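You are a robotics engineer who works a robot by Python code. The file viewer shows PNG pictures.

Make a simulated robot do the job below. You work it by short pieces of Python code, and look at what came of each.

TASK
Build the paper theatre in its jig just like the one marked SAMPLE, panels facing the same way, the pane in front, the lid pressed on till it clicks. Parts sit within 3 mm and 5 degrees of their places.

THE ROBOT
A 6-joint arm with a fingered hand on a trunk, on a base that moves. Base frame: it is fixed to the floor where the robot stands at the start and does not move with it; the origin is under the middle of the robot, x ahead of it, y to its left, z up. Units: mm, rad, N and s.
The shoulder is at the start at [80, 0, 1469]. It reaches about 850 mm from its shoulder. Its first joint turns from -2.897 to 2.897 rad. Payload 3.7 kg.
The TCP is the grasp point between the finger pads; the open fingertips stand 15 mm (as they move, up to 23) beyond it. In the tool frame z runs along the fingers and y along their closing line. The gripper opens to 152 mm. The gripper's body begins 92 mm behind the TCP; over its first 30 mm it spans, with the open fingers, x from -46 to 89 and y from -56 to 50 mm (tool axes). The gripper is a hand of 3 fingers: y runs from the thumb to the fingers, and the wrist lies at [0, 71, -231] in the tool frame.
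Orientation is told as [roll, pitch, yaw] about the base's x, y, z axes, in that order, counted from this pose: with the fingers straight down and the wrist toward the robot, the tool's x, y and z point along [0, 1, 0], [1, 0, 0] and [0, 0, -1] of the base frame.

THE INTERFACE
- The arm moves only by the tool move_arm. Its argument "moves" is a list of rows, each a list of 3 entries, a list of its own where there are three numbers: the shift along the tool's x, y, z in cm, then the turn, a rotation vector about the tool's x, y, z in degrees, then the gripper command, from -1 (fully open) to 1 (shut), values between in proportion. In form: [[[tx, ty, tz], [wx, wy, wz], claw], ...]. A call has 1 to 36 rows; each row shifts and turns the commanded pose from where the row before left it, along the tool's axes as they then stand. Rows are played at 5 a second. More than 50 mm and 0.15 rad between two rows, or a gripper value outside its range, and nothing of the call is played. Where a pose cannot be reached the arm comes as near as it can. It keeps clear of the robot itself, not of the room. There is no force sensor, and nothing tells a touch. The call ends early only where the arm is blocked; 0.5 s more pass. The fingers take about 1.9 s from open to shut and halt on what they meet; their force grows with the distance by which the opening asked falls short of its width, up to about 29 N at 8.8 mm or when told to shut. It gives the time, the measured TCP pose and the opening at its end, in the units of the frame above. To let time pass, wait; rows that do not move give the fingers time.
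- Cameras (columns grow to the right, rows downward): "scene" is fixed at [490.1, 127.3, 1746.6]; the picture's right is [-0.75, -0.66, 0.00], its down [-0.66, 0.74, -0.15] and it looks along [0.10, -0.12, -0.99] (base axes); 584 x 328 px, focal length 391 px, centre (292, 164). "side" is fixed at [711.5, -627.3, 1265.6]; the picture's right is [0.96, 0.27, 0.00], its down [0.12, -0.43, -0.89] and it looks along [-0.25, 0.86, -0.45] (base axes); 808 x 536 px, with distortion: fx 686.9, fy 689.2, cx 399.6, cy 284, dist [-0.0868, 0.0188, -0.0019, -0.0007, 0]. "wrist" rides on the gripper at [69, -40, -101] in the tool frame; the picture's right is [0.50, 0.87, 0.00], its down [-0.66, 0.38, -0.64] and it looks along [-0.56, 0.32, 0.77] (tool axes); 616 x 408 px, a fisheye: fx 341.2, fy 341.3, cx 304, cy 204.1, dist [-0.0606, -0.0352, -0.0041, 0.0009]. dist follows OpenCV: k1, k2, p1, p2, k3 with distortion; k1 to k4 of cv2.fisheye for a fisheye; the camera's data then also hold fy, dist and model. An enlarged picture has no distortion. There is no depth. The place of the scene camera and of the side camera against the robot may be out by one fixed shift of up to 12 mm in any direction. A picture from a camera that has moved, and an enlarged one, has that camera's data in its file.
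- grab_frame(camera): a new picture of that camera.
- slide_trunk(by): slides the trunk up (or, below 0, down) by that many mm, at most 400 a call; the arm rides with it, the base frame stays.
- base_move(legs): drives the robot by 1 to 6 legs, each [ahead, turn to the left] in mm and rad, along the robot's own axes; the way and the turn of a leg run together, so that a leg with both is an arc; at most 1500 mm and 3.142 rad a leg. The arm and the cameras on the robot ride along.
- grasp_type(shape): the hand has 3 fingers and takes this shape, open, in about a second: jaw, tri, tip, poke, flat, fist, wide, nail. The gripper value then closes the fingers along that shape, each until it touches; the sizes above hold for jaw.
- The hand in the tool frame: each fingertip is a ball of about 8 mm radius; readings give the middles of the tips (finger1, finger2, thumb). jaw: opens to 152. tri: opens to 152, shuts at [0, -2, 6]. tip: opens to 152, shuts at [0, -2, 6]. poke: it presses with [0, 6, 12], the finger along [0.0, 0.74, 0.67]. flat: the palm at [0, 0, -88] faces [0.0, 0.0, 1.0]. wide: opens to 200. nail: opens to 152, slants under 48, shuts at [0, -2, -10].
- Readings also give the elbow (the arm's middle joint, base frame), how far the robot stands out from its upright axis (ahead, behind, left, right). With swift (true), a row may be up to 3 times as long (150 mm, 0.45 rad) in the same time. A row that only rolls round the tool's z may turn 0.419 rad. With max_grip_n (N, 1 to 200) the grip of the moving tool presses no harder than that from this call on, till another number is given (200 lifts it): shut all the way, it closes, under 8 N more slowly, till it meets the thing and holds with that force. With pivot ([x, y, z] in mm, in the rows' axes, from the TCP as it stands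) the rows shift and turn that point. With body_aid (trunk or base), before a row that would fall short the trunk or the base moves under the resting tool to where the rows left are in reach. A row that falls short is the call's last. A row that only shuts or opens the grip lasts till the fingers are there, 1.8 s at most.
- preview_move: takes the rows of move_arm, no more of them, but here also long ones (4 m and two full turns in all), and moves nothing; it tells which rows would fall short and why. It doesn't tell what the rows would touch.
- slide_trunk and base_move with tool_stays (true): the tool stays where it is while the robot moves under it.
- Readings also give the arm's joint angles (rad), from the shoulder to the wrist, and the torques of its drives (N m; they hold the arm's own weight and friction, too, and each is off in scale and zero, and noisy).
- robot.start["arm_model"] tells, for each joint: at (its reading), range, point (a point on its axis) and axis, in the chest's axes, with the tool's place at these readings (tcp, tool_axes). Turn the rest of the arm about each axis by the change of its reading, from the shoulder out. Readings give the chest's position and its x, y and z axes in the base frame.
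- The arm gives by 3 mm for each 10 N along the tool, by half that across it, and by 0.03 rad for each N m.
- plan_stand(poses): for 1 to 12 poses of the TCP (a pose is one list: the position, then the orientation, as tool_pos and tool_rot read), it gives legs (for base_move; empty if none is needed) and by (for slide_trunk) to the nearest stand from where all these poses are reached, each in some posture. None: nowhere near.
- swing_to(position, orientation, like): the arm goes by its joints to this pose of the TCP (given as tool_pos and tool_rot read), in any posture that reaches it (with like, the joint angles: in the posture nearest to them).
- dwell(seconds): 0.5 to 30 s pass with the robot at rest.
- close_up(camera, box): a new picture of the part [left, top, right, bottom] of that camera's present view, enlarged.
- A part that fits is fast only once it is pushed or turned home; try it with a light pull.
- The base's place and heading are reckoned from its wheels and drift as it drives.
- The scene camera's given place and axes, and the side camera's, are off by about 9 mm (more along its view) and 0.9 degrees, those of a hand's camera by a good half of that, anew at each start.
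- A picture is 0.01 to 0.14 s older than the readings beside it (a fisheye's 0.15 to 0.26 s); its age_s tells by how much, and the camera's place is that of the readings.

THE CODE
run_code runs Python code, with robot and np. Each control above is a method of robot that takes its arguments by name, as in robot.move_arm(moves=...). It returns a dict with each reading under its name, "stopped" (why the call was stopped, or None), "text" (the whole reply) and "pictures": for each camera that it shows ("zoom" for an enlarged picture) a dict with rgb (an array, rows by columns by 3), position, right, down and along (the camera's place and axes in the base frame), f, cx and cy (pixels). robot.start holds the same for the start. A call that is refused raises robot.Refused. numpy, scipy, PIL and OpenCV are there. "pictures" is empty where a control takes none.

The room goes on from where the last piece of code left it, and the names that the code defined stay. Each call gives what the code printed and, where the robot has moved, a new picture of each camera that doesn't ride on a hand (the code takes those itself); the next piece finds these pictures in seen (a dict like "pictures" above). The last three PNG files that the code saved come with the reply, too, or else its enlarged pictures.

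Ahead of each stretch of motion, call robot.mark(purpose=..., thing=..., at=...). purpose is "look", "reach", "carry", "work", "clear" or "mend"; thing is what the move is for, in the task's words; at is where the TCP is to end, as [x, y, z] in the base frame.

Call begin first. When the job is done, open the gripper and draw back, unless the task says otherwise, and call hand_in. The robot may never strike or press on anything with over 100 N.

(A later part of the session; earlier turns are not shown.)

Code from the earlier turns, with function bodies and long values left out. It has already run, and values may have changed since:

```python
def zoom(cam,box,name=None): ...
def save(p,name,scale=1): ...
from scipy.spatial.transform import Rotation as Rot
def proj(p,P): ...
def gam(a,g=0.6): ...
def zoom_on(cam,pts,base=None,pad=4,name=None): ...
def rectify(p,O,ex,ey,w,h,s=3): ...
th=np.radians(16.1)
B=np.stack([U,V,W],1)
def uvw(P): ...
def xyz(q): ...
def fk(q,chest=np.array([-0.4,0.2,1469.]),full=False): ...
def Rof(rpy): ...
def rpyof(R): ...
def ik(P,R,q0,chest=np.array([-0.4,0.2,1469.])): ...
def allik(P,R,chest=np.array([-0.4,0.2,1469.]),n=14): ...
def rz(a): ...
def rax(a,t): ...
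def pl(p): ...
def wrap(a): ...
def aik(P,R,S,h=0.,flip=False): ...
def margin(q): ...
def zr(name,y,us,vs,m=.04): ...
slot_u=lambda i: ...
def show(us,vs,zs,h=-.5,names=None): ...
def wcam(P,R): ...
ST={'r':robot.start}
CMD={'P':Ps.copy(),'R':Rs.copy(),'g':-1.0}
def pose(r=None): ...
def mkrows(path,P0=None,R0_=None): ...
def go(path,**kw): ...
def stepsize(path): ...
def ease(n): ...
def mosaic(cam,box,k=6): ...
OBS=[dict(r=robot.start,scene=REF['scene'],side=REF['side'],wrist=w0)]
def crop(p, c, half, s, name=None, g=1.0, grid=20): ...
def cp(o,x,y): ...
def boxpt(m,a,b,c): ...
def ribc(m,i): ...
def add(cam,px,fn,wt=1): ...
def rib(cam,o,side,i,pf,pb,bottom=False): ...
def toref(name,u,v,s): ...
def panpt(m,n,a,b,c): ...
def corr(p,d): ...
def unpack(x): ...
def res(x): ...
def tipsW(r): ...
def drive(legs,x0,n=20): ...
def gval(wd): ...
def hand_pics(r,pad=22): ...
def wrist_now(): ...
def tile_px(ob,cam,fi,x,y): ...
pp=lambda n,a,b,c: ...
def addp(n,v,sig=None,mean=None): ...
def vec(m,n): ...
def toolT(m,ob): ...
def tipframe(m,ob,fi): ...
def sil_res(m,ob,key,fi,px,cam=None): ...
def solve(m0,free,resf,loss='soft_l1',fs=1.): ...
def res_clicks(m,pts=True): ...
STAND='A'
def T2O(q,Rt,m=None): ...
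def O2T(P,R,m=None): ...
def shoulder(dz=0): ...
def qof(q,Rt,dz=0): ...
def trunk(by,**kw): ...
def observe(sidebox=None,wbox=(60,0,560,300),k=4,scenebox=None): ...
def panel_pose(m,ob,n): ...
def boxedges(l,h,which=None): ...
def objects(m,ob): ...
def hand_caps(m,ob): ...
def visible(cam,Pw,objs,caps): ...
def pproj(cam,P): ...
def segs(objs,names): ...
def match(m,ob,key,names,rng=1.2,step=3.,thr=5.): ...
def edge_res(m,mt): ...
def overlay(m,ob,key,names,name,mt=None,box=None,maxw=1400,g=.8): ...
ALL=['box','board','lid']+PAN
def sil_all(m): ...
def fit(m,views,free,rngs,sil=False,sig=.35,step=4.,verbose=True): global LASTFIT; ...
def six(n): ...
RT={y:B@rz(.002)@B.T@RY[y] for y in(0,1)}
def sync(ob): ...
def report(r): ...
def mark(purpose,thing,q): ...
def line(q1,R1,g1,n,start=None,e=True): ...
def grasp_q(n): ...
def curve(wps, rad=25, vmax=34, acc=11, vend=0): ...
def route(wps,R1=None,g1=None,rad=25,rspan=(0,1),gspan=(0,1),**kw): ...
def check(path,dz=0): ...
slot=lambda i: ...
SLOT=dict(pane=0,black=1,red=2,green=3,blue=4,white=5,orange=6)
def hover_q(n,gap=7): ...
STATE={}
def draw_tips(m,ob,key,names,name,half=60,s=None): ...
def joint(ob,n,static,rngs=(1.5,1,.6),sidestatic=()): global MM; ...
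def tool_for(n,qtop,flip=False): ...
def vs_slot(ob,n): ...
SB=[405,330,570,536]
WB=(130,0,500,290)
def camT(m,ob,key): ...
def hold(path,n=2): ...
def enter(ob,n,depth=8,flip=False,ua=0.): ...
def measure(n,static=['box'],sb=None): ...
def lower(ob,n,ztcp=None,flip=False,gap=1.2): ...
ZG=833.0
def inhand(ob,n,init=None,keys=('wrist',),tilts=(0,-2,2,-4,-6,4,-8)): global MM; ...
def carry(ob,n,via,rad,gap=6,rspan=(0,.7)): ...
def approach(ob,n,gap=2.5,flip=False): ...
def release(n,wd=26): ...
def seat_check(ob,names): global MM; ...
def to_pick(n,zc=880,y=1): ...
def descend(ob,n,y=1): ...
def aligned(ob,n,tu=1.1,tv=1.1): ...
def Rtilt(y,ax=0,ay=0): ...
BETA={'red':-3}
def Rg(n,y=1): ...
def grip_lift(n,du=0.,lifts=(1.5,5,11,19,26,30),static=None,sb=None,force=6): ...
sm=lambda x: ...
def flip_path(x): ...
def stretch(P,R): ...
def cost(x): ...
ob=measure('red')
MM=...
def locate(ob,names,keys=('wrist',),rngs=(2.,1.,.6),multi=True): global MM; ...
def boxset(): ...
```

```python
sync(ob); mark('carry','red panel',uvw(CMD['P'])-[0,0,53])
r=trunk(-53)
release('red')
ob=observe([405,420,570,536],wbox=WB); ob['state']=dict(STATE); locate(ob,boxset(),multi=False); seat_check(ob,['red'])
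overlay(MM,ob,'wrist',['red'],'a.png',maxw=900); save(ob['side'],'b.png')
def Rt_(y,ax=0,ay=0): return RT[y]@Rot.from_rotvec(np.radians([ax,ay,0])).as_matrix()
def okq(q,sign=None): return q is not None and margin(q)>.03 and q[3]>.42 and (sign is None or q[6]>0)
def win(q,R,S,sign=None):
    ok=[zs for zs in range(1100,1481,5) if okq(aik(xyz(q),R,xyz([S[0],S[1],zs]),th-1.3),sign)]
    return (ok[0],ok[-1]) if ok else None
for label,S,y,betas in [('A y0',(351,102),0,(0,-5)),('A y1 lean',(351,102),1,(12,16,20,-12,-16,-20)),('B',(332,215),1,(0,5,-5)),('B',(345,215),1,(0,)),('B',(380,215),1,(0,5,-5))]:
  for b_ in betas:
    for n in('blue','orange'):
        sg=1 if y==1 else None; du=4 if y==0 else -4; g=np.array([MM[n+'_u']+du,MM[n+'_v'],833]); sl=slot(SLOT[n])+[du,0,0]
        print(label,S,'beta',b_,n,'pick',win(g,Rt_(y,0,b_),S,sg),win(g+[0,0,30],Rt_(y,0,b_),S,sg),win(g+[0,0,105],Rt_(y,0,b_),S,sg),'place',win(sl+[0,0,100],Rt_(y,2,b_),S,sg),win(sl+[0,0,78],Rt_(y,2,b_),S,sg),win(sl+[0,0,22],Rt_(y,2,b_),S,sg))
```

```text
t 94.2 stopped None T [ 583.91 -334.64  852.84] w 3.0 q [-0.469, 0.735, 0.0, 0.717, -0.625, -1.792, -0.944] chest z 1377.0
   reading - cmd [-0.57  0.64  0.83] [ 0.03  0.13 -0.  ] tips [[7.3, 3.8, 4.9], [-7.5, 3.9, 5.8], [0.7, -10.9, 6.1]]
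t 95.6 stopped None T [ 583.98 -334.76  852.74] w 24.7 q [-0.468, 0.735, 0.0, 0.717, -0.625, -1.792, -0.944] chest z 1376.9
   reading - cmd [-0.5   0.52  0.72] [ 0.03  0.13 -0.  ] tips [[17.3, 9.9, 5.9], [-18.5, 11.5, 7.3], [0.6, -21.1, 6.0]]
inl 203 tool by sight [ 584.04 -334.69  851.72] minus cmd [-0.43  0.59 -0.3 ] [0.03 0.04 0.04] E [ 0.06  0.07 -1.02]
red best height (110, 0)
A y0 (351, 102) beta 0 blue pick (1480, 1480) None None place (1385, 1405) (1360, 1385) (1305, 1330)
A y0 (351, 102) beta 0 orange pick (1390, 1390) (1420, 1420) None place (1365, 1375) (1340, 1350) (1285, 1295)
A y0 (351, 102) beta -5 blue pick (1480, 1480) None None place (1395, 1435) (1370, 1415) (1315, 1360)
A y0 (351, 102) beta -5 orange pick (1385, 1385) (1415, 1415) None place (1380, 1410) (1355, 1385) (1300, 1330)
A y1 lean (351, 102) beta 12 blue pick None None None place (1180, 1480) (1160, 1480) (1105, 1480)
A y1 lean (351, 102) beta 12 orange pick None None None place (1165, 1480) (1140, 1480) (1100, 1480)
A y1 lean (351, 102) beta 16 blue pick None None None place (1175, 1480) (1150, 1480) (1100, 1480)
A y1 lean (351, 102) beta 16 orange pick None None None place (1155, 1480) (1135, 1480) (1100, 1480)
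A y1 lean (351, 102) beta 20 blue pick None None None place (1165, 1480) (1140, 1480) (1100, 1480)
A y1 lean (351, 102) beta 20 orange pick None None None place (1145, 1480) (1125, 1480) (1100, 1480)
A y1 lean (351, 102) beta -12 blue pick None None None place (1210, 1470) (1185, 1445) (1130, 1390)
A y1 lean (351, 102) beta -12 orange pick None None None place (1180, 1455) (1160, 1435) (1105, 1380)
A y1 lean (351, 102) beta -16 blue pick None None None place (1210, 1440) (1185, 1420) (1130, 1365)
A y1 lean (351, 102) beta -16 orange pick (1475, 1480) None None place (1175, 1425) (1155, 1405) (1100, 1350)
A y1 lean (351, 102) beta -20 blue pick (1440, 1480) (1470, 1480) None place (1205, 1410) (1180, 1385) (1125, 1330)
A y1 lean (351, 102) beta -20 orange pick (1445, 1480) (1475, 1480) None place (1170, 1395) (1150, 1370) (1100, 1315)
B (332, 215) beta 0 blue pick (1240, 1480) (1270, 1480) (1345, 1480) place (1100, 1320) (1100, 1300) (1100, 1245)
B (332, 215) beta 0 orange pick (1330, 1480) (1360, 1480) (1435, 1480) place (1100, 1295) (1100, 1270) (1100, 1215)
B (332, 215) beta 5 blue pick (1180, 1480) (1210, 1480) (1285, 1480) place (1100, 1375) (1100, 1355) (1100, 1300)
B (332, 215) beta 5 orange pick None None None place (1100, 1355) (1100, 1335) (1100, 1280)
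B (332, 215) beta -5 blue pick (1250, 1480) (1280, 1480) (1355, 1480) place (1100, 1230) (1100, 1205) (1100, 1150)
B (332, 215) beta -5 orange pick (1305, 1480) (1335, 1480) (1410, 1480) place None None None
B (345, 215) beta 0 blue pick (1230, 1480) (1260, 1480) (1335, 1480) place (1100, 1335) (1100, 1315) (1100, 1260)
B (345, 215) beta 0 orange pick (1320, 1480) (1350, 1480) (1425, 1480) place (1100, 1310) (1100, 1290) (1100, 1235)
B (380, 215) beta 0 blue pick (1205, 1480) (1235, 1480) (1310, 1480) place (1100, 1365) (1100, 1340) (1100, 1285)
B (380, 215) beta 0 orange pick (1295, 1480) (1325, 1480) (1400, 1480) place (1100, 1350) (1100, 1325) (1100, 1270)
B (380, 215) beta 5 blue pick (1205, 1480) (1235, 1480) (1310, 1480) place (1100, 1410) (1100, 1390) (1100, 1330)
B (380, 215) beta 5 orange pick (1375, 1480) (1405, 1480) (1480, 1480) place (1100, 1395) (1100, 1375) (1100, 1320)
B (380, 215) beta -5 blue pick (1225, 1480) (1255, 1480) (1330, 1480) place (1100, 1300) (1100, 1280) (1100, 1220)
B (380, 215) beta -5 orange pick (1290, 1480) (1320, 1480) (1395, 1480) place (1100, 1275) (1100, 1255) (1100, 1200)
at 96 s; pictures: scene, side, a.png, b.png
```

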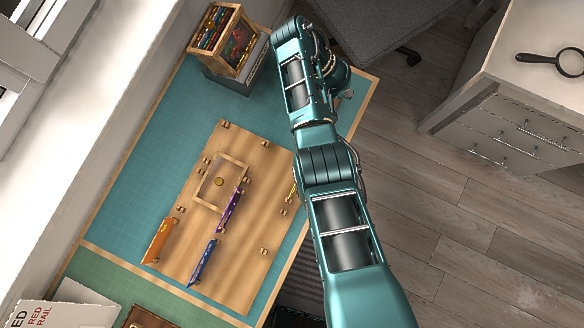

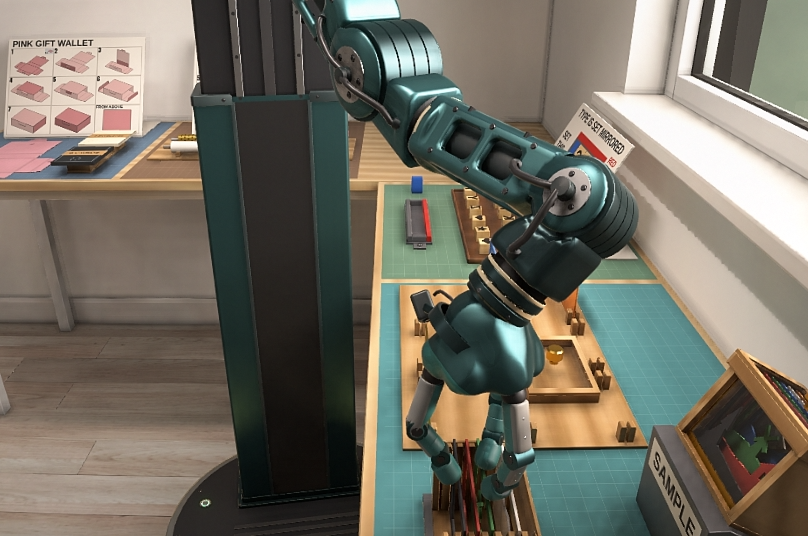

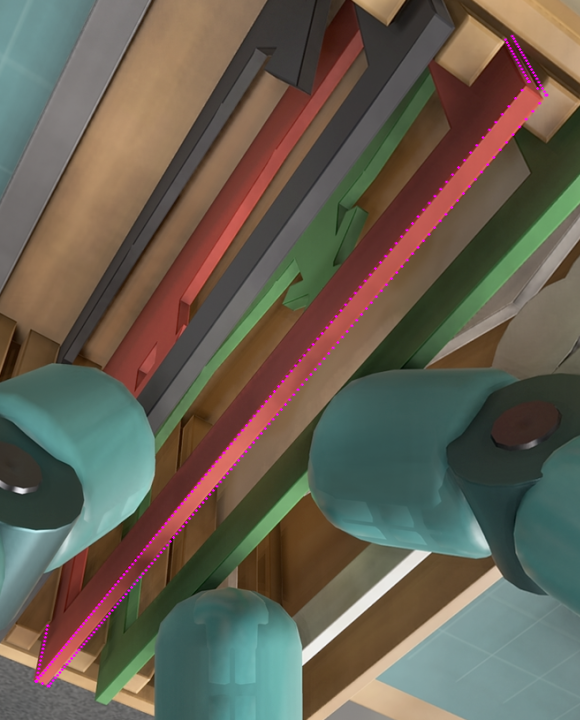

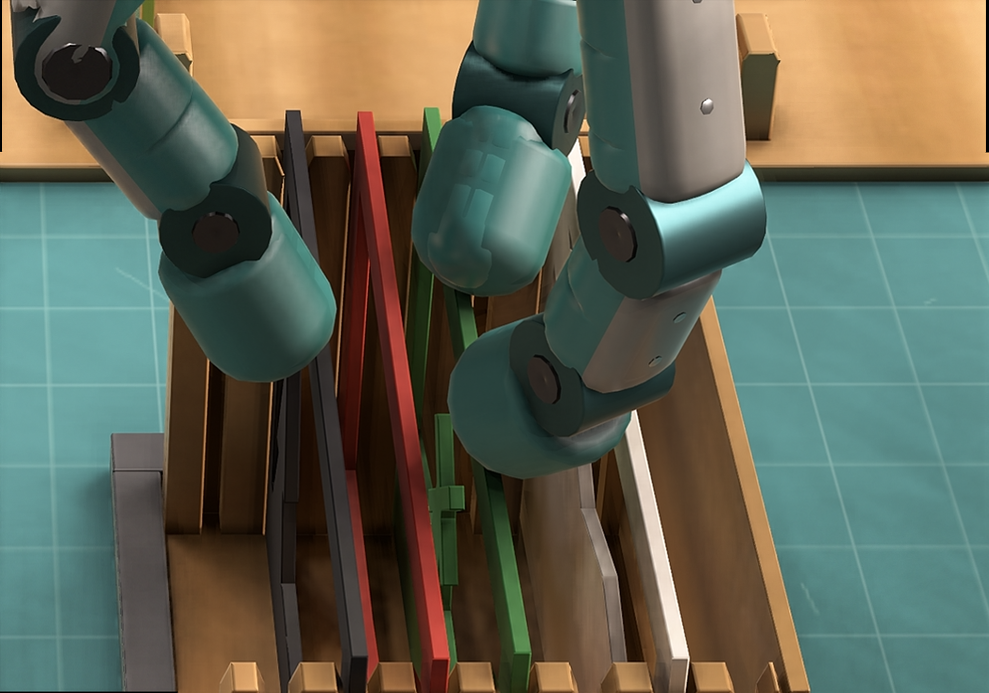

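```python
def score(S,zs,n,b_):
    g=np.array([MM[n+'_u']-4,MM[n+'_v'],833]); sl=slot(SLOT[n])+[-4,0,0]; sc=9
    for q,R in [(g,Rt_(1,0,b_)),(g+[0,0,32],Rt_(1,0,b_)),(sl+[0,0,110],Rt_(1,2,b_)),(sl+[0,0,22],Rt_(1,4,b_-2.5)),(sl+[0,0,22],Rt_(1,0,b_+2.5))]:
        j=aik(xyz(q),R,xyz([S[0],S[1],zs]),th-1.3)
        if j is None or j[6]<0: return -9
        sc=min(sc,margin(j),(j[3]-.3)/3)
    return sc
for us in (325,345,365,385):
    out=[]
    for vs in range(210,311,10):
        for zs in range(1170,1381,15):
            bb=[max((score((us,vs),zs,n,b_),b_) for b_ in(0,3,6,9)) for n in('blue','orange')]
            out.append((round(float(min(bb[0][0],bb[1][0])),3),us,vs,zs,bb[0][1],bb[1][1]))
    print(sorted(out,reverse=True)[:4])
print(ST['r']['robot x, y, heading'], O2T(shoulder()[0],np.eye(3))[0], np.degrees(shoulder()[1]+MM['GA5']-th))
```

```text
[(0.066, 325, 240, 1200, 9, 9), (0.051, 325, 230, 1200, 9, 9), (0.049, 325, 240, 1215, 9, 9), (0.049, 325, 230, 1215, 9, 9)]
[(0.075, 345, 240, 1215, 9, 9), (0.073, 345, 240, 1230, 9, 9), (0.055, 345, 230, 1215, 9, 9), (0.053, 345, 230, 1230, 9, 9)]
[(0.08, 365, 240, 1230, 6, 9), (0.079, 365, 240, 1245, 9, 9), (0.059, 365, 230, 1230, 6, 9), (0.057, 365, 250, 1215, 9, 9)]
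[(0.08, 385, 240, 1260, 9, 9), (0.062, 385, 230, 1260, 6, 9), (0.06, 385, 230, 1275, 9, 9), (0.058, 385, 240, 1275, 9, 9)]
[279.0, 272.5, -1.153] [ 350.96  101.6  1377.06] -80.20957797984714
at 96 s; pictures: none, as the robot has not moved
```

```python
BETA.update(blue=9,orange=9)
def fkT(q):
    r=ST['r'];C=np.array(r['chest position']);h_=shoulder()[1];P,R=fk(q,np.zeros(3));qq,Rr=O2T(C+rz(h_)@P,rz(h_)@R);return xyz(qq),Rr
hT=shoulder()[1]+MM['GA5']; BACK=140; ZS=1203
SBq=O2T(shoulder()[0],np.eye(3))[0]-uvw([np.cos(hT),np.sin(hT),0])*BACK; SBq[2]=ZS; print(SBq)
qB=aik(xyz(grasp_q('blue')+[0,0,32]),Rg('blue'),xyz(SBq),hT); print(qB)
for n in('blue','orange'):
    for nm,q,R in[('pick',grasp_q(n),Rg(n)),('pick+32',grasp_q(n)+[0,0,32],Rg(n)),('hover',slot(SLOT[n])+[-4,0,110],Rt_(1,2,9)),('low',slot(SLOT[n])+[-4,0,22],Rt_(1,2,9))]: print(n,nm,aik(xyz(q),R,xyz(SBq),hT))
sync(ob); q0=np.array(ST['r']['joint angles']); P0f,R0f=fkT(q0); dP=CMD['P']-P0f; dRv=Rot.from_matrix(CMD['R']@R0f.T).as_rotvec()
path=[]
for s_ in ease(34):
    sv=np.array([s_,1-(1-s_)**1.0,0,1-(1-s_)**1.15,s_,s_,s_]); q=q0+(qB-q0)*sv; q[5]+=0.0
    P,R=fkT(q); path.append((P+dP*(1-s_),Rot.from_rotvec(dRv*(1-s_)).as_matrix()@R,gval(26)))
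for P,R,g in path[:6]+path[6::3]: print(uvw(P),np.round(np.degrees(np.arccos(-R[2,2]))),qof(uvw(P),R)[[1,3,4,5,6]])
print(stepsize(path))
```

```text
[ 327.15  239.56 1203.  ]
[-1.2   0.24  0.    2.41  0.01 -1.93  2.89]
blue pick [-1.2   0.15  0.    2.35  0.01 -1.79  2.89]
blue pick+32 [-1.2   0.24  0.    2.41  0.01 -1.93  2.89]
blue hover [-0.17  1.11  0.    0.91  0.63 -1.59  2.01]
blue low [-0.17  1.02  0.    0.77  0.64 -1.4   1.87]
orange pick [-1.26  0.42  0.    1.92 -0.03 -1.62  2.93]
orange pick+32 [-1.26  0.48  0.    1.96 -0.03 -1.73  2.93]
orange hover [-0.21  1.14  0.    0.83  0.62 -1.53  2.01]
orange low [-0.21  1.07  0.    0.67  0.64 -1.33  1.87]
[ 593.62 -339.64  855.26] 9.0 [ 0.73  0.74 -0.61 -1.79 -0.88]
[ 604.33 -344.93  859.94] 12.0 [ 0.72  0.77 -0.6  -1.79 -0.81]
[ 615.91 -350.31  865.91] 16.0 [ 0.71  0.81 -0.59 -1.79 -0.73]
[ 628.07 -355.5   873.29] 20.0 [ 0.7   0.86 -0.58 -1.8  -0.64]
[ 640.48 -360.21  882.13] 25.0 [ 0.69  0.91 -0.56 -1.8  -0.55]
[ 652.83 -364.13  892.41] 29.0 [ 0.67  0.96 -0.54 -1.8  -0.45]
[ 664.77 -366.97  904.05] 34.0 [ 0.66  1.01 -0.52 -1.81 -0.34]
[ 695.06 -366.46  944.91] 47.0 [ 0.61  1.19 -0.47 -1.82  0.02]
[ 712.64 -349.07  987.48] 57.0 [ 0.56  1.38 -0.4  -1.84  0.42]
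[ 716.76 -314.34 1021.54] 62.0 [ 0.5   1.58 -0.33 -1.85  0.83]
[ 712.11 -265.37 1040.93] 60.0 [ 0.45  1.77 -0.26 -1.87  1.26]
[ 704.97 -206.8  1046.65] 52.0 [ 0.4   1.95 -0.19 -1.89  1.67]
[ 699.01 -143.78 1044.79] 41.0 [ 0.35  2.11 -0.13 -1.9   2.05]
[ 694.51  -82.1  1041.63] 29.0 [ 0.3   2.25 -0.07 -1.91  2.4 ]
[ 690.36  -27.93 1040.12] 17.0 [ 0.26  2.35 -0.03 -1.92  2.68]
[ 686.28   13.14 1038.94] 9.0 [ 0.24  2.41  0.01 -1.93  2.89]
(34, np.float64(21.25810293584521), np.float64(0.1368015555289554))
at 96 s; pictures: none, as the robot has not moved
```

```python
ss=ease(32); path=[(CMD['P']+[0,0,9],CMD['R'],gval(26))]
for s_ in ss:
    sv=np.array([s_,s_,0,1-(1-s_)**1.15,s_,s_,s_]); P,R=fkT(q0+(qB-q0)*sv)
    path.append((P+dP*(1-s_)+[0,0,16*max(0,1-s_*4)],Rot.from_rotvec(dRv*(1-s_)).as_matrix()@R,gval(26)))
print(check(path)); pv=robot.preview_move(moves=mkrows(path))['text']; print(pv[:120])
assert 'every row' in pv and stepsize(path)[2]<.15
mark('reach','blue panel',grasp_q('blue'))
r=go(path)
def base(legs):
    q0_,R0_=O2T(*pose()); r=robot.base_move(legs=legs); q1_,R1_=O2T(*pose(r))
    CMD['P']=CMD['P']+xyz(q1_-q0_); CMD['R']=R1_@R0_.T@CMD['R']; report(r); print(r['robot x, y, heading']); return r
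r=base([[-BACK,0]])
ob=observe([440,150,600,330],wbox=(60,0,560,300)); ob['state']=dict(STATE)
overlay(MM,ob,'wrist',[n for n in ALL if n not in STATE],'a.png',maxw=1400)
```

```text
(0.076, (33, np.float64(22.56629275319227), np.float64(0.14532470448261642)))
every row is in reach
fingertips at the last pose, as now bent (base frame): [[651.0, 174.0, 1035.0], [641.0, 208.0, 102
t 102.7 stopped None T [ 687.85   13.55 1039.17] w 24.4 q [-1.211, 0.236, 0.0, 2.41, 0.002, -1.929, 2.899] chest z 1376.9
   reading - cmd [1.57 0.41 0.23] [ 0.01 -0.34 -0.09] tips [[18.5, 10.6, 7.3], [-18.5, 11.5, 7.3], [0.6, -21.1, 6.0]]
t 104.4 stopped None T [ 662.36  153.29 1039.85] w 24.4 q [-1.211, 0.237, 0.0, 2.409, 0.002, -1.929, 2.897] chest z 1377.1
   reading - cmd [1.57 0.41 0.23] [ 0.01 -0.34 -0.09] tips [[18.5, 10.6, 7.3], [-18.5, 11.5, 7.3], [0.6, -21.1, 6.0]]
[220.2, 398.7, -1.157]
at 104 s; pictures: scene, side, a.png
```

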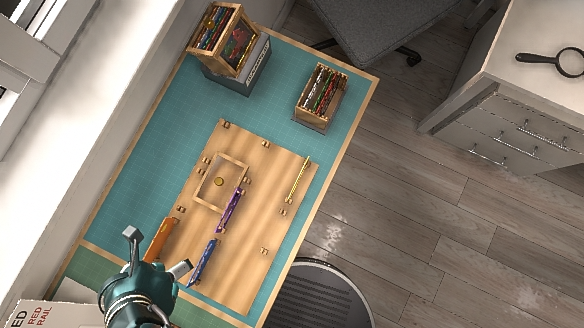

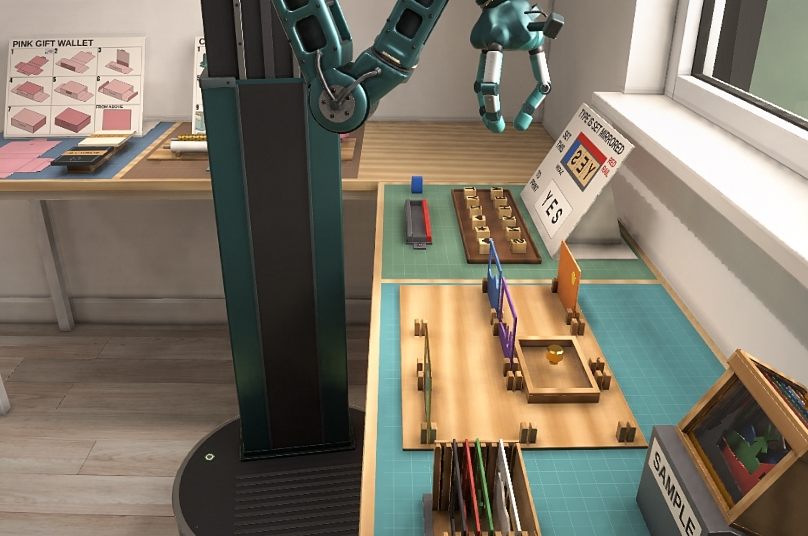

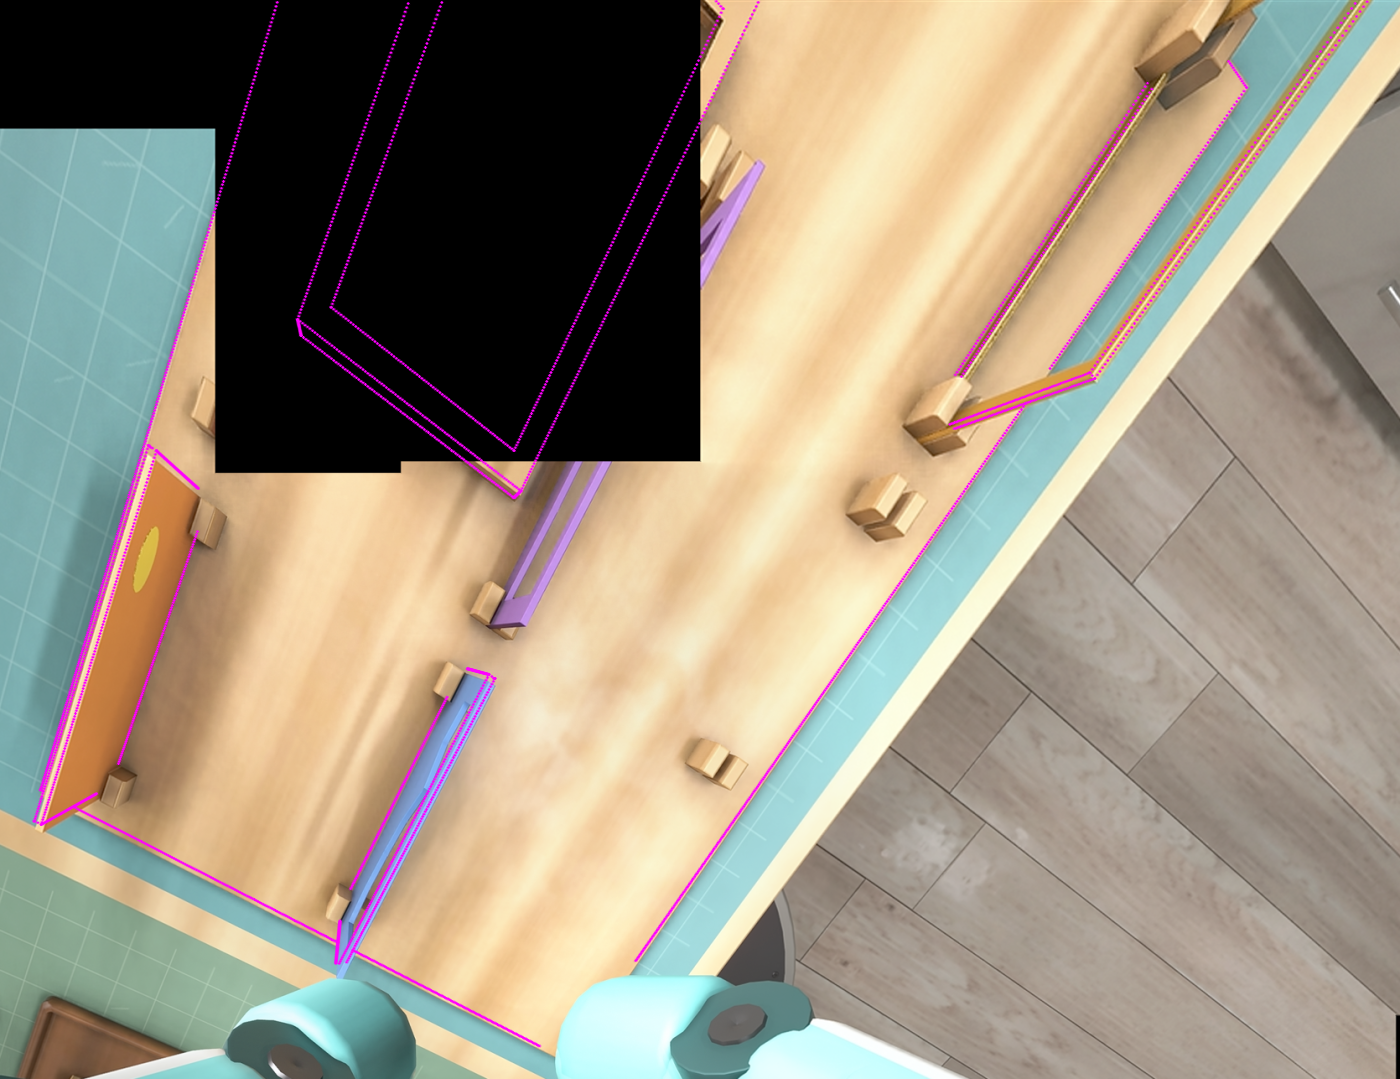

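```python
def newstand(name,ob,names,starts=((0,0),(0,-3),(0,3),(3,0),(-3,0))):
    global MM,STAND
    g=vec(MM,'G'+STAND); STAND=name; ob['stand']=name; best=None
    for du,dv in starts:
        g0=g.copy(); g0[:3]+=xyz([du,dv,0])
        for j,sg in enumerate([6,6,.3,.0005,.0005,.01]): addp('G%s%d'%(name,j),g0[j],sg,g[j])
        m=fit(MM,[(ob,'wrist',names)],six('G'+name)+six('E%d_'%ob['id']),(4,2,1,.7),verbose=False,step=5.)
        sc=int((np.abs(edge_res(m,match(m,ob,'wrist',names,.7,3.)))<.25).sum()); 
        if best is None or sc>best[0]: best=(sc,m)
    MM=best[1]; print('inl',best[0],'stand shift',uvw((vec(MM,'G'+name)-g)[:3]),np.degrees(MM['G%s5'%name]-g[5])); sync(ob); print(uvw(CMD['P']))
rest=lambda: [n for n in ALL if n not in STATE]
newstand('B',ob,rest())
r=trunk(float(ZG+31-uvw(CMD['P'])[2]))
ob=observe([460,200,560,330],wbox=(130,0,480,290)); ob['state']=dict(STATE); locate(ob,rest())
print(O2T(shoulder()[0],np.eye(3))[0])
overlay(MM,ob,'wrist',rest(),'a.png',maxw=1000)
```

```text
inl 331 stand shift [ 0.06 -1.79 -0.3 ] -0.20807285895281075
[ 663.69  151.38 1038.31]
t 107.1 stopped None T [664.46 150.   864.59] w 24.4 q [-1.211, 0.241, 0.0, 2.41, 0.002, -1.934, 2.897] chest z 1202.9
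   reading - cmd [ 0.77 -1.39  0.59] [ 0.03 -0.18  0.01] tips [[18.5, 10.6, 7.3], [-18.5, 11.5, 7.3], [0.6, -21.1, 6.0]]
inl 111 tool by sight [664.38 151.47 864.9 ] minus cmd [0.69 0.08 0.9 ] [ 0.08 -0.09 -0.02] E [-0.08  1.47  0.31]
[ 328.52  240.56 1202.81]
at 107 s; pictures: scene, side, a.png
```

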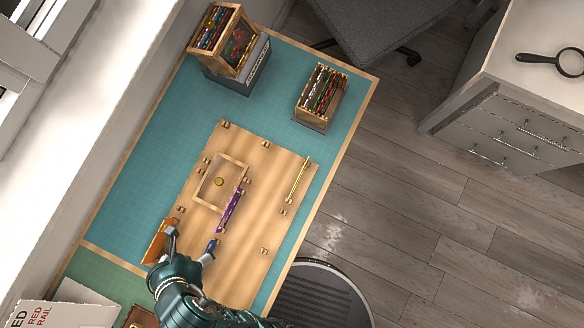

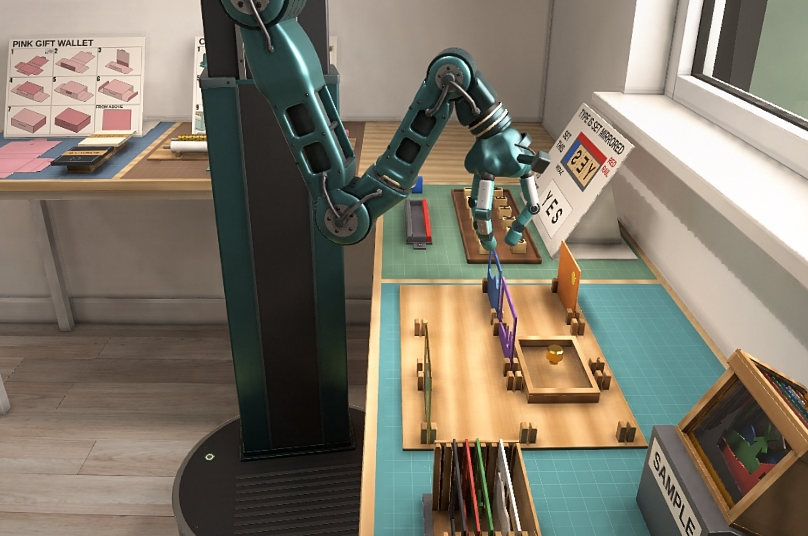

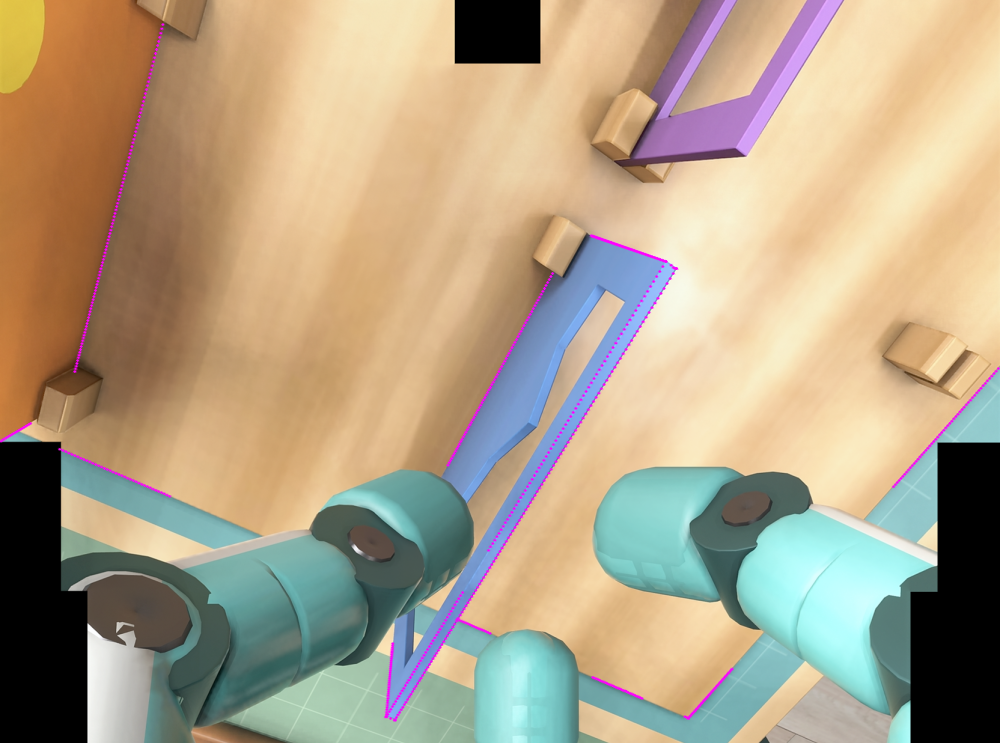

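```python
ob,e=descend(ob,'blue')
assert abs(e[0])<1.8 and -1.7<e[2]<1.5
ob=grip_lift('blue',sb=[470,200,540,330])
overlay(MM,ob,'wrist',['blue'],'a.png',maxw=800); overlay(MM,ob,'side',['blue'],'b.png',maxw=800)
sync(ob); hq,hR=tool_for('blue',slot(4)+[0,0,MM['PH']+6])
for q in [(645,145,864),(630,120,864),(620,60,864),(620,0,864),(620,-60,864),(620,-60,900),(615,-120,900),(615,-120,930),(610,-180,943),(605,-210,943)]:
    print(q,qof(q,CMD['R']),qof(q,hR)[5])
```

```text
t 108.4 stopped None T [662.42 148.97 832.69] w 24.4 q [-1.204, 0.15, 0.0, 2.361, 0.012, -1.796, 2.887] chest z 1202.9
   reading - cmd [-0.12 -2.03 -0.31] [-0.09 -0.08  0.16] tips [[18.5, 10.6, 7.3], [-18.5, 11.5, 7.3], [0.6, -21.1, 6.0]]
inl 114 tool by sight [661.93 150.78 831.74] minus cmd [-0.61 -0.22 -1.26] [-0.04  0.08  0.17] E [-0.49  1.81 -0.95]
grasp error [-0.61 -0.22 -1.26]
t 109.7 stopped None T [662.52 148.95 832.79] w 1.6 q [-1.204, 0.15, 0.0, 2.361, 0.012, -1.796, 2.887] chest z 1202.9
   reading - cmd [-0.02 -2.05 -0.21] [-0.09 -0.08  0.16] tips [[6.9, 4.0, 6.0], [-7.5, 3.8, 5.8], [-0.2, -10.5, 6.9]]
t 111.8 stopped None T [663.51 149.93 863.49] w 2.0 q [-1.206, 0.232, 0.0, 2.412, 0.012, -1.93, 2.89] chest z 1202.9
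   reading - cmd [ 0.97 -1.07  0.49] [-0.09 -0.08  0.16] tips [[6.9, 4.0, 6.0], [-7.5, 3.8, 5.8], [-0.1, -10.2, 6.9]]
inl 27 tool by sight [662.16 150.62 863.01] minus cmd [-0.38 -0.38  0.01] [-0.    0.01  0.18] E [-1.36  0.69 -0.48]
inliers 101 in hand [ 0.54 -4.28 -3.76] [ -4.49 -10.44  -0.35]
  view 36 wrist {'orange': (21, 0.06), 'lid': (5, 0.11), 'blue': (54, 0.08), 'board': (12, 0.19)}
  view 36 side {'blue': (100, 0.03)}
tool [662.08 150.68 863.1 ] minus cmd [-0.46 -0.32  0.1 ] [ 0.01 -0.    0.22]
in hand [ 0.6  -4.38 -3.88] [ -5.22 -10.64  -0.39]
(645, 145, 864) [-1.17  0.2   0.    2.47  0.04 -1.95  2.87] -1.8455187366466574
(630, 120, 864) [-1.05  0.18  0.    2.49  0.12 -1.97  2.82] -1.8577613289466817
(620, 60, 864) [-0.82  0.22  0.    2.43  0.28 -1.96  2.7 ] -1.8611949862746995
(620, 0, 864) [-0.66  0.3   0.    2.29  0.39 -1.94  2.59] -1.844590282777233
(620, -60, 864) [-0.53  0.39  0.    2.12  0.46 -1.89  2.49] -1.8135736108803937
(620, -60, 900) [-0.53  0.48  0.    2.16  0.48 -2.    2.55] -1.9274726108316758
(615, -120, 900) [-0.42  0.56  0.    1.97  0.53 -1.94  2.44] -1.8728410161757922
(615, -120, 930) [-0.42  0.63  0.    1.99  0.55 -2.02  2.49] -1.9498850323636543
(610, -180, 943) [-0.34  0.75  0.    1.77  0.58 -1.96  2.39] -1.9003684229961881
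(605, -210, 943) [-0.29  0.8   0.    1.65  0.59 -1.91  2.33] -1.8593997141655185
at 112 s; pictures: scene, side, a.png, b.png
```

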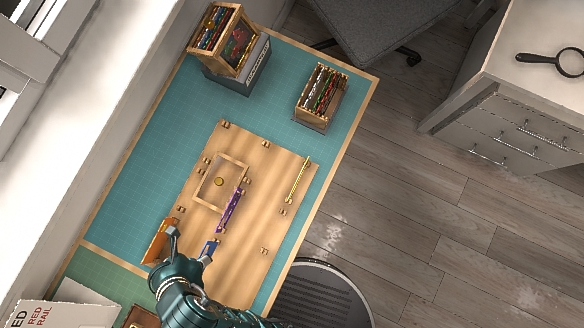

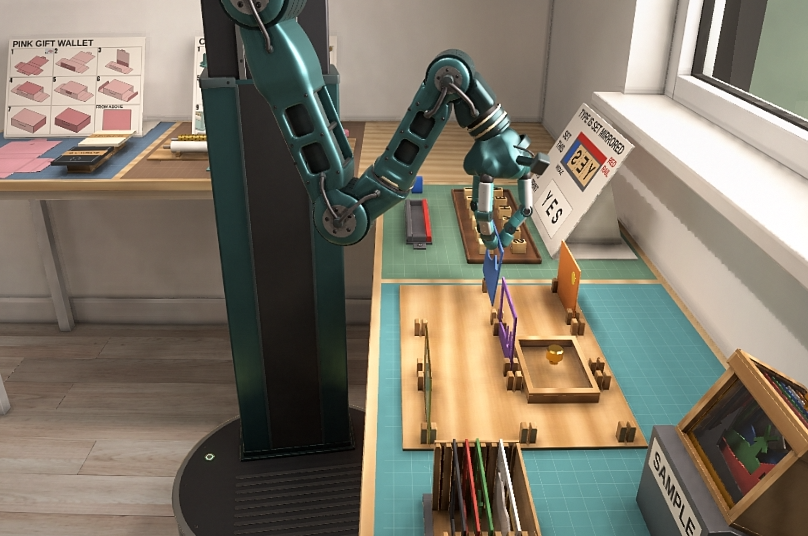

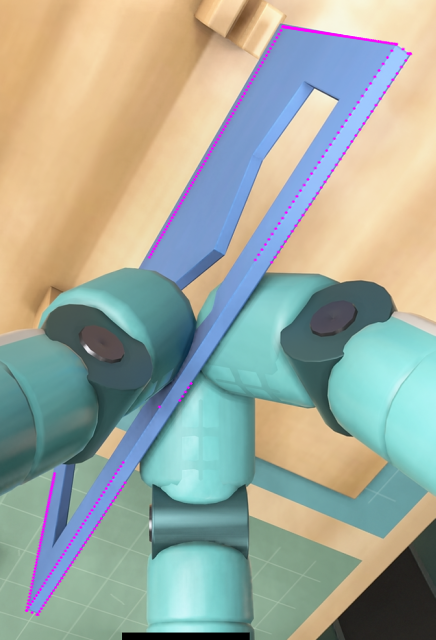

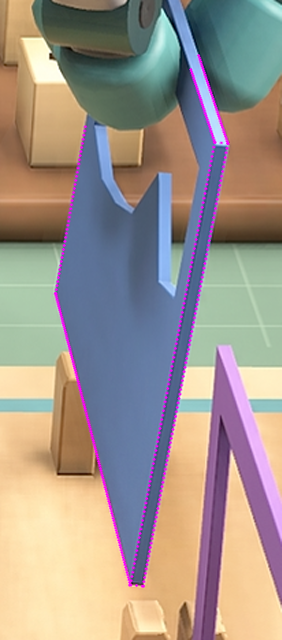

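```python
def measure(n,static=None,sb=None):
    static=static or boxset(); h0=vec(MM,STATE[n][1]); ob=observe(sb or SB,wbox=WB); ob['state']=dict(STATE)
    locate(ob,static); inhand(ob,n,init=h0,keys=('wrist',)); joint(ob,n,static); vs_slot(ob,n); return ob
def carry(ob,n,via,rad,gap=9,rspan=(0,.7)):
    sync(ob); hq,hR=tool_for(n,slot(SLOT[n])+[0,0,MM['PH']+gap])
    path=route(via+[[hq[0],hq[1],941],hq],R1=hR,rad=rad,rspan=rspan,vmax=30,acc=8); c=check(path); print(c); assert c[0]>0.02
    pv=robot.preview_move(moves=mkrows(path))['text']; assert 'every row' in pv,pv
    r=go(hold(path)); return measure(n)
ob=carry(ob,'blue',[[620,140,868],[615,-40,880],[606,-170,941]],[25,50,40,12],rspan=(0,.12))
overlay(MM,ob,'wrist',['blue']+boxset(),'a.png',maxw=900); overlay(MM,ob,'side',['blue','box'],'b.png',maxw=900)
```

```text
(-0.015, (21, np.float64(29.952121227912034), np.float64(0.035660897704364425)))
Traceback (most recent call last):
  File "code66", line 10, in <module>
    ob=carry(ob,'blue',[[620,140,868],[615,-40,880],[606,-170,941]],[25,50,40,12],rspan=(0,.12))
  File "code66", line 7, in carry
    path=route(via+[[hq[0],hq[1],941],hq],R1=hR,rad=rad,rspan=rspan,vmax=30,acc=8); c=check(path); print(c); assert c[0]>0.02
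                                                                                                                    ^^^^^^^^^
AssertionError
at 112 s; pictures: none, as the robot has not moved
```

```python
hq,hR=tool_for('blue',slot(4)+[0,0,MM['PH']+9])
for via in ([[620,140,868],[615,-40,880],[606,-170,941]],[[630,135,864],[622,-40,875],[606,-175,941]]):
    path=route(via+[[hq[0],hq[1],941],hq],R1=hR,rad=[25,50,40,12],rspan=(0,.2),vmax=30,acc=8); print(check(path))
    for P,R,g in path[:8]: print(uvw(P),qof(uvw(P),R))
```

```text
(0.002, (21, np.float64(29.952121227912034), np.float64(0.026745673278273315)))
[654.38 148.73 863.99] [-1.19  0.21  0.    2.44  0.02 -1.93  2.88]
[639.09 144.51 865.8 ] [-1.16  0.18  0.    2.5   0.04 -1.95  2.87]
[622.11 128.85 868.5 ] [-1.08  0.14  0.    2.56  0.11 -1.96  2.83]
[618.87  99.36 870.71] [-0.95  0.15  0.    2.55  0.2  -1.93  2.77]
[618.04  69.48 872.7 ] [-0.83  0.17  0.    2.52  0.29 -1.91  2.71]
[617.21  39.61 874.69] [-0.73  0.21  0.    2.47  0.36 -1.91  2.66]
[616.38   9.74 876.69] [-0.64  0.25  0.    2.4   0.43 -1.9   2.61]
[615.38 -19.96 880.37] [-0.57  0.3   0.    2.33  0.48 -1.9   2.57]
(0.045, (21, np.float64(29.450993274364063), np.float64(0.026745673278273315)))
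[655.02 147.24 863.29] [-1.18  0.21  0.    2.44  0.03 -1.93  2.88]
[641.77 138.93 863.78] [-1.14  0.18  0.    2.49  0.06 -1.93  2.86]
[630.06 118.96 865.01] [-1.05  0.16  0.    2.52  0.12 -1.93  2.81]
[627.93  89.68 866.85] [-0.93  0.16  0.    2.51  0.21 -1.9   2.75]
[626.59  60.32 868.69] [-0.82  0.18  0.    2.48  0.29 -1.87  2.69]
[625.24  30.95 870.54] [-0.72  0.22  0.    2.42  0.36 -1.87  2.65]
[623.88   1.6  872.53] [-0.64  0.26  0.    2.36  0.42 -1.87  2.6 ]
[622.1  -27.43 877.01] [-0.57  0.32  0.    2.29  0.47 -1.87  2.56]
at 112 s; pictures: none, as the robot has not moved
```

```python
ob=carry(ob,'blue',[[630,135,864],[622,-40,875],[606,-175,941]],[25,50,40,12],rspan=(0,.2))
overlay(MM,ob,'wrist',['blue']+boxset(),'a.png',maxw=900); overlay(MM,ob,'side',['blue','box'],'b.png',maxw=900)
```

```text
(0.045, (21, np.float64(29.450993274364063), np.float64(0.026745673278273315)))
t 116.9 stopped None T [ 596.73 -334.93  924.77] w 2.6 q [-0.157, 1.026, 0.0, 1.023, 0.677, -1.566, 2.0] chest z 1202.9
   reading - cmd [-2.54 -0.57  0.71] [-0.45 -0.07 -0.3 ] tips [[6.9, 4.0, 6.0], [-7.5, 3.8, 5.8], [0.0, -10.7, 6.1]]
inl 116 tool by sight [ 596.73 -333.54  924.8 ] minus cmd [-2.55  0.82  0.74] [-0.31 -0.06 -0.2 ] E [-0.01  1.39  0.03]
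inliers 125 in hand [ 0.53 -4.19 -4.05] [ -5.15 -10.71  -0.65]
  view 37 wrist {'green': (19, 0.09), 'box': (111, 0.15), 'black': (13, 0.06), 'white': (34, 0.18), 'blue': (67, 0.1)}
  view 37 side {'blue': (112, 0.07)}
tool [ 596.78 -333.53  924.7 ] minus cmd [-2.49  0.83  0.65] [-0.32 -0.02 -0.2 ]
in hand [ 0.61 -4.14 -3.63] [ -5.41 -11.36  -0.54]
corners vs slot (a,b,c): bottom [ -3.04 -56.57   9.  ] [-2.96 59.38  9.79] top [ -2.75 -57.18  99.28] [ -2.67  58.77 100.07]
at 117 s; pictures: scene, side, a.png, b.png
```

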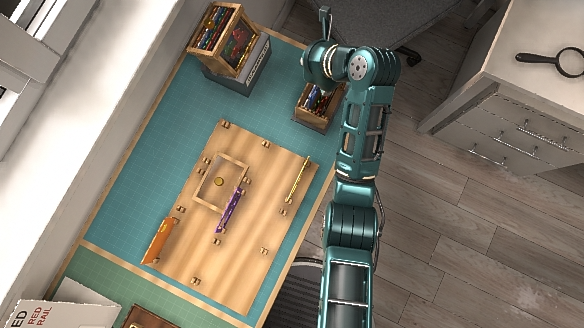

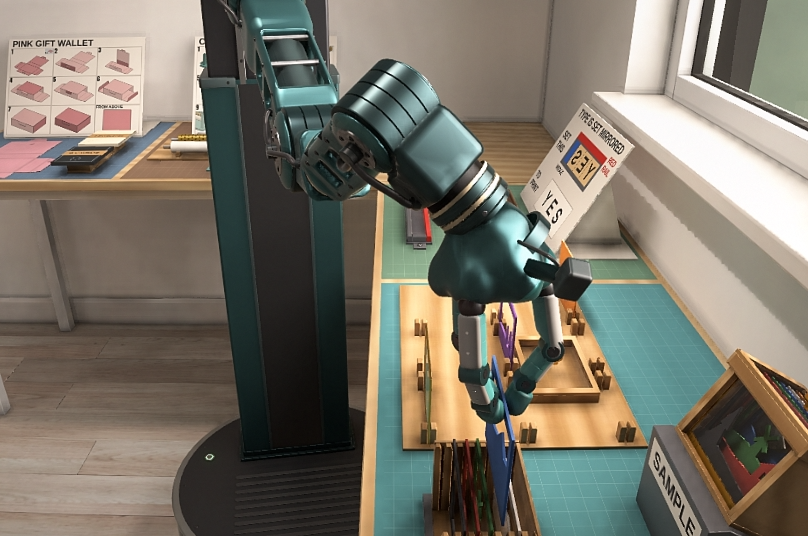

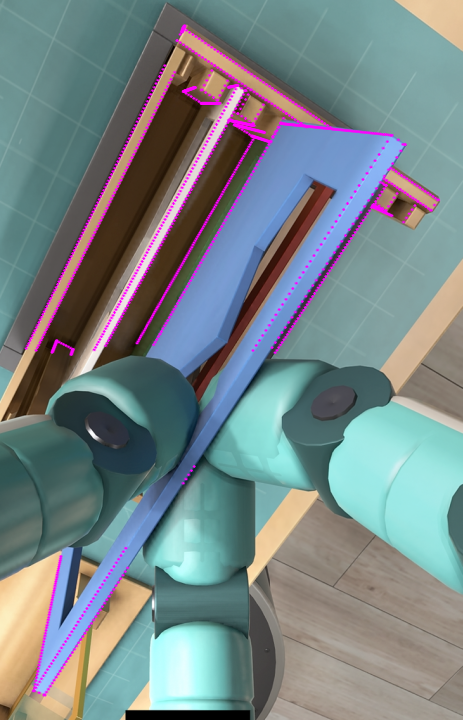

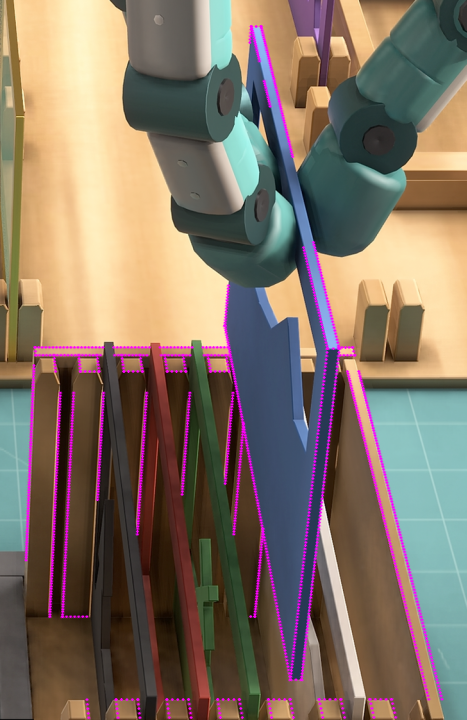

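```python
ob=approach(ob,'blue')
if aligned(ob,'blue',1.3,1.2):
    r=enter(ob,'blue',depth=9); ob=measure('blue')
overlay(MM,ob,'wrist',['blue']+boxset(),'a.png',maxw=1100); overlay(MM,ob,'side',['blue','box'],'b.png',maxw=900)
```

```text
t 118.2 stopped None T [ 600.64 -334.17  916.87] w 2.6 q [-0.164, 1.021, 0.0, 1.005, 0.674, -1.545, 1.991] chest z 1202.9
   reading - cmd [ 1.13  0.17 -0.94] [ 0.27  0.13 -0.14] tips [[6.9, 4.0, 6.0], [-7.5, 3.8, 5.8], [0.0, -10.7, 6.1]]
inl 135 tool by sight [ 600.58 -333.33  916.81] minus cmd [ 1.08  1.01 -0.99] [ 0.35  0.19 -0.02] E [-0.05  0.84 -0.06]
inliers 128 in hand [ 0.63 -4.23 -4.1 ] [ -5.32 -11.15  -0.57]
  view 38 wrist {'green': (15, 0.1), 'box': (108, 0.13), 'black': (26, 0.04), 'white': (32, 0.1), 'blue': (68, 0.11)}
  view 38 side {'blue': (115, 0.05)}
tool [ 600.61 -333.29  916.93] minus cmd [ 1.1   1.05 -0.87] [ 0.34  0.21 -0.03]
in hand [ 0.75 -4.23 -3.97] [ -5.47 -11.81  -0.44]
corners vs slot (a,b,c): bottom [  0.65 -55.75   1.18] [ 0.87 60.19  2.8 ] top [  1.07 -57.02  91.46] [ 1.29 58.92 93.08]
corners vs slot (a,b,c): bottom [  0.65 -55.75   1.18] [ 0.87 60.19  2.8 ] top [  1.07 -57.02  91.46] [ 1.29 58.92 93.08]
at 118 s; pictures: scene, side, a.png, b.png
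```

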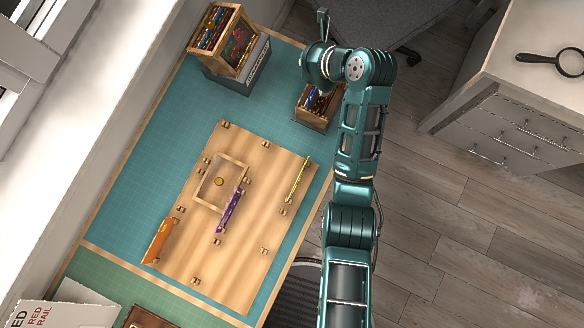

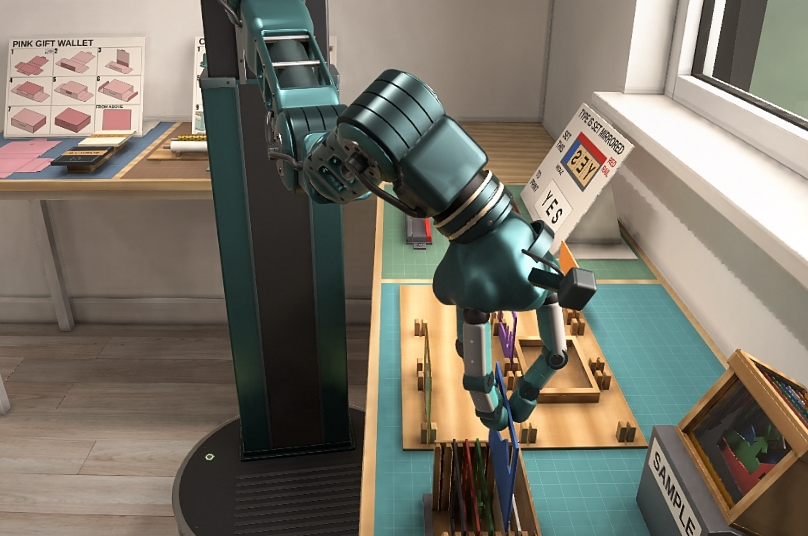

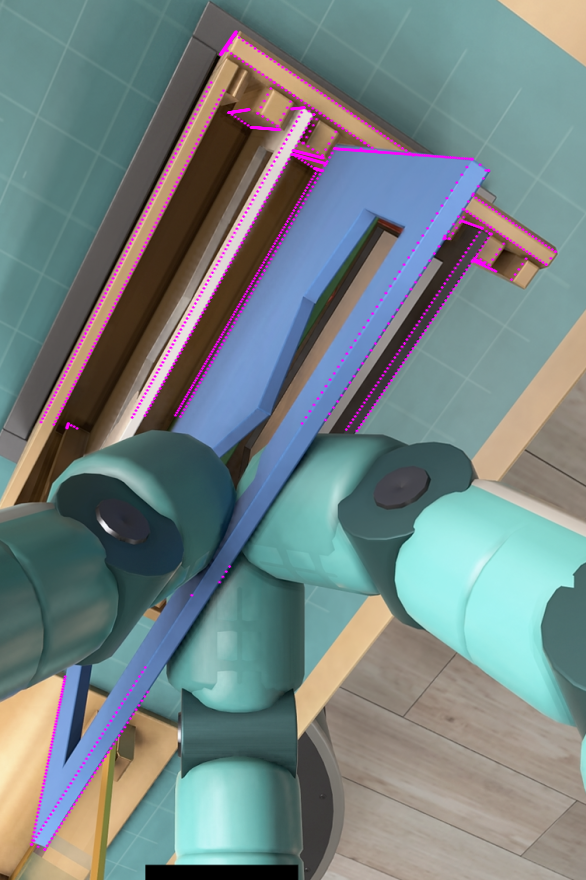

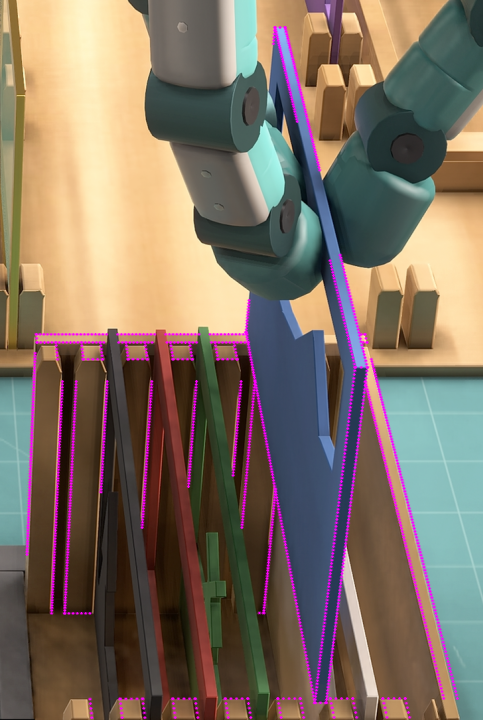

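```python
def corner_view(ob,n,name,half=20):
    P,R=panel_pose(MM,ob,n); c=P+R@np.array([0,-MM['PW']/2,-MM['PH']])
    cam=camT(MM,ob,'wfull'); uv=proj(cam,c)[0]; p=zoom('wrist',[int(uv[0]-45),max(0,int(uv[1]-30)),int(uv[0]+45),max(0,int(uv[1]-30))+60])
    o2=dict(ob); o2['wrist']=p; overlay(MM,o2,'wrist',[n]+boxset(),name,box=[0,0,p['rgb'].shape[1],p['rgb'].shape[0]],maxw=1300); return o2
o2=corner_view(ob,'blue','a.png')
```

```text
at 118 s; pictures: a.png
```

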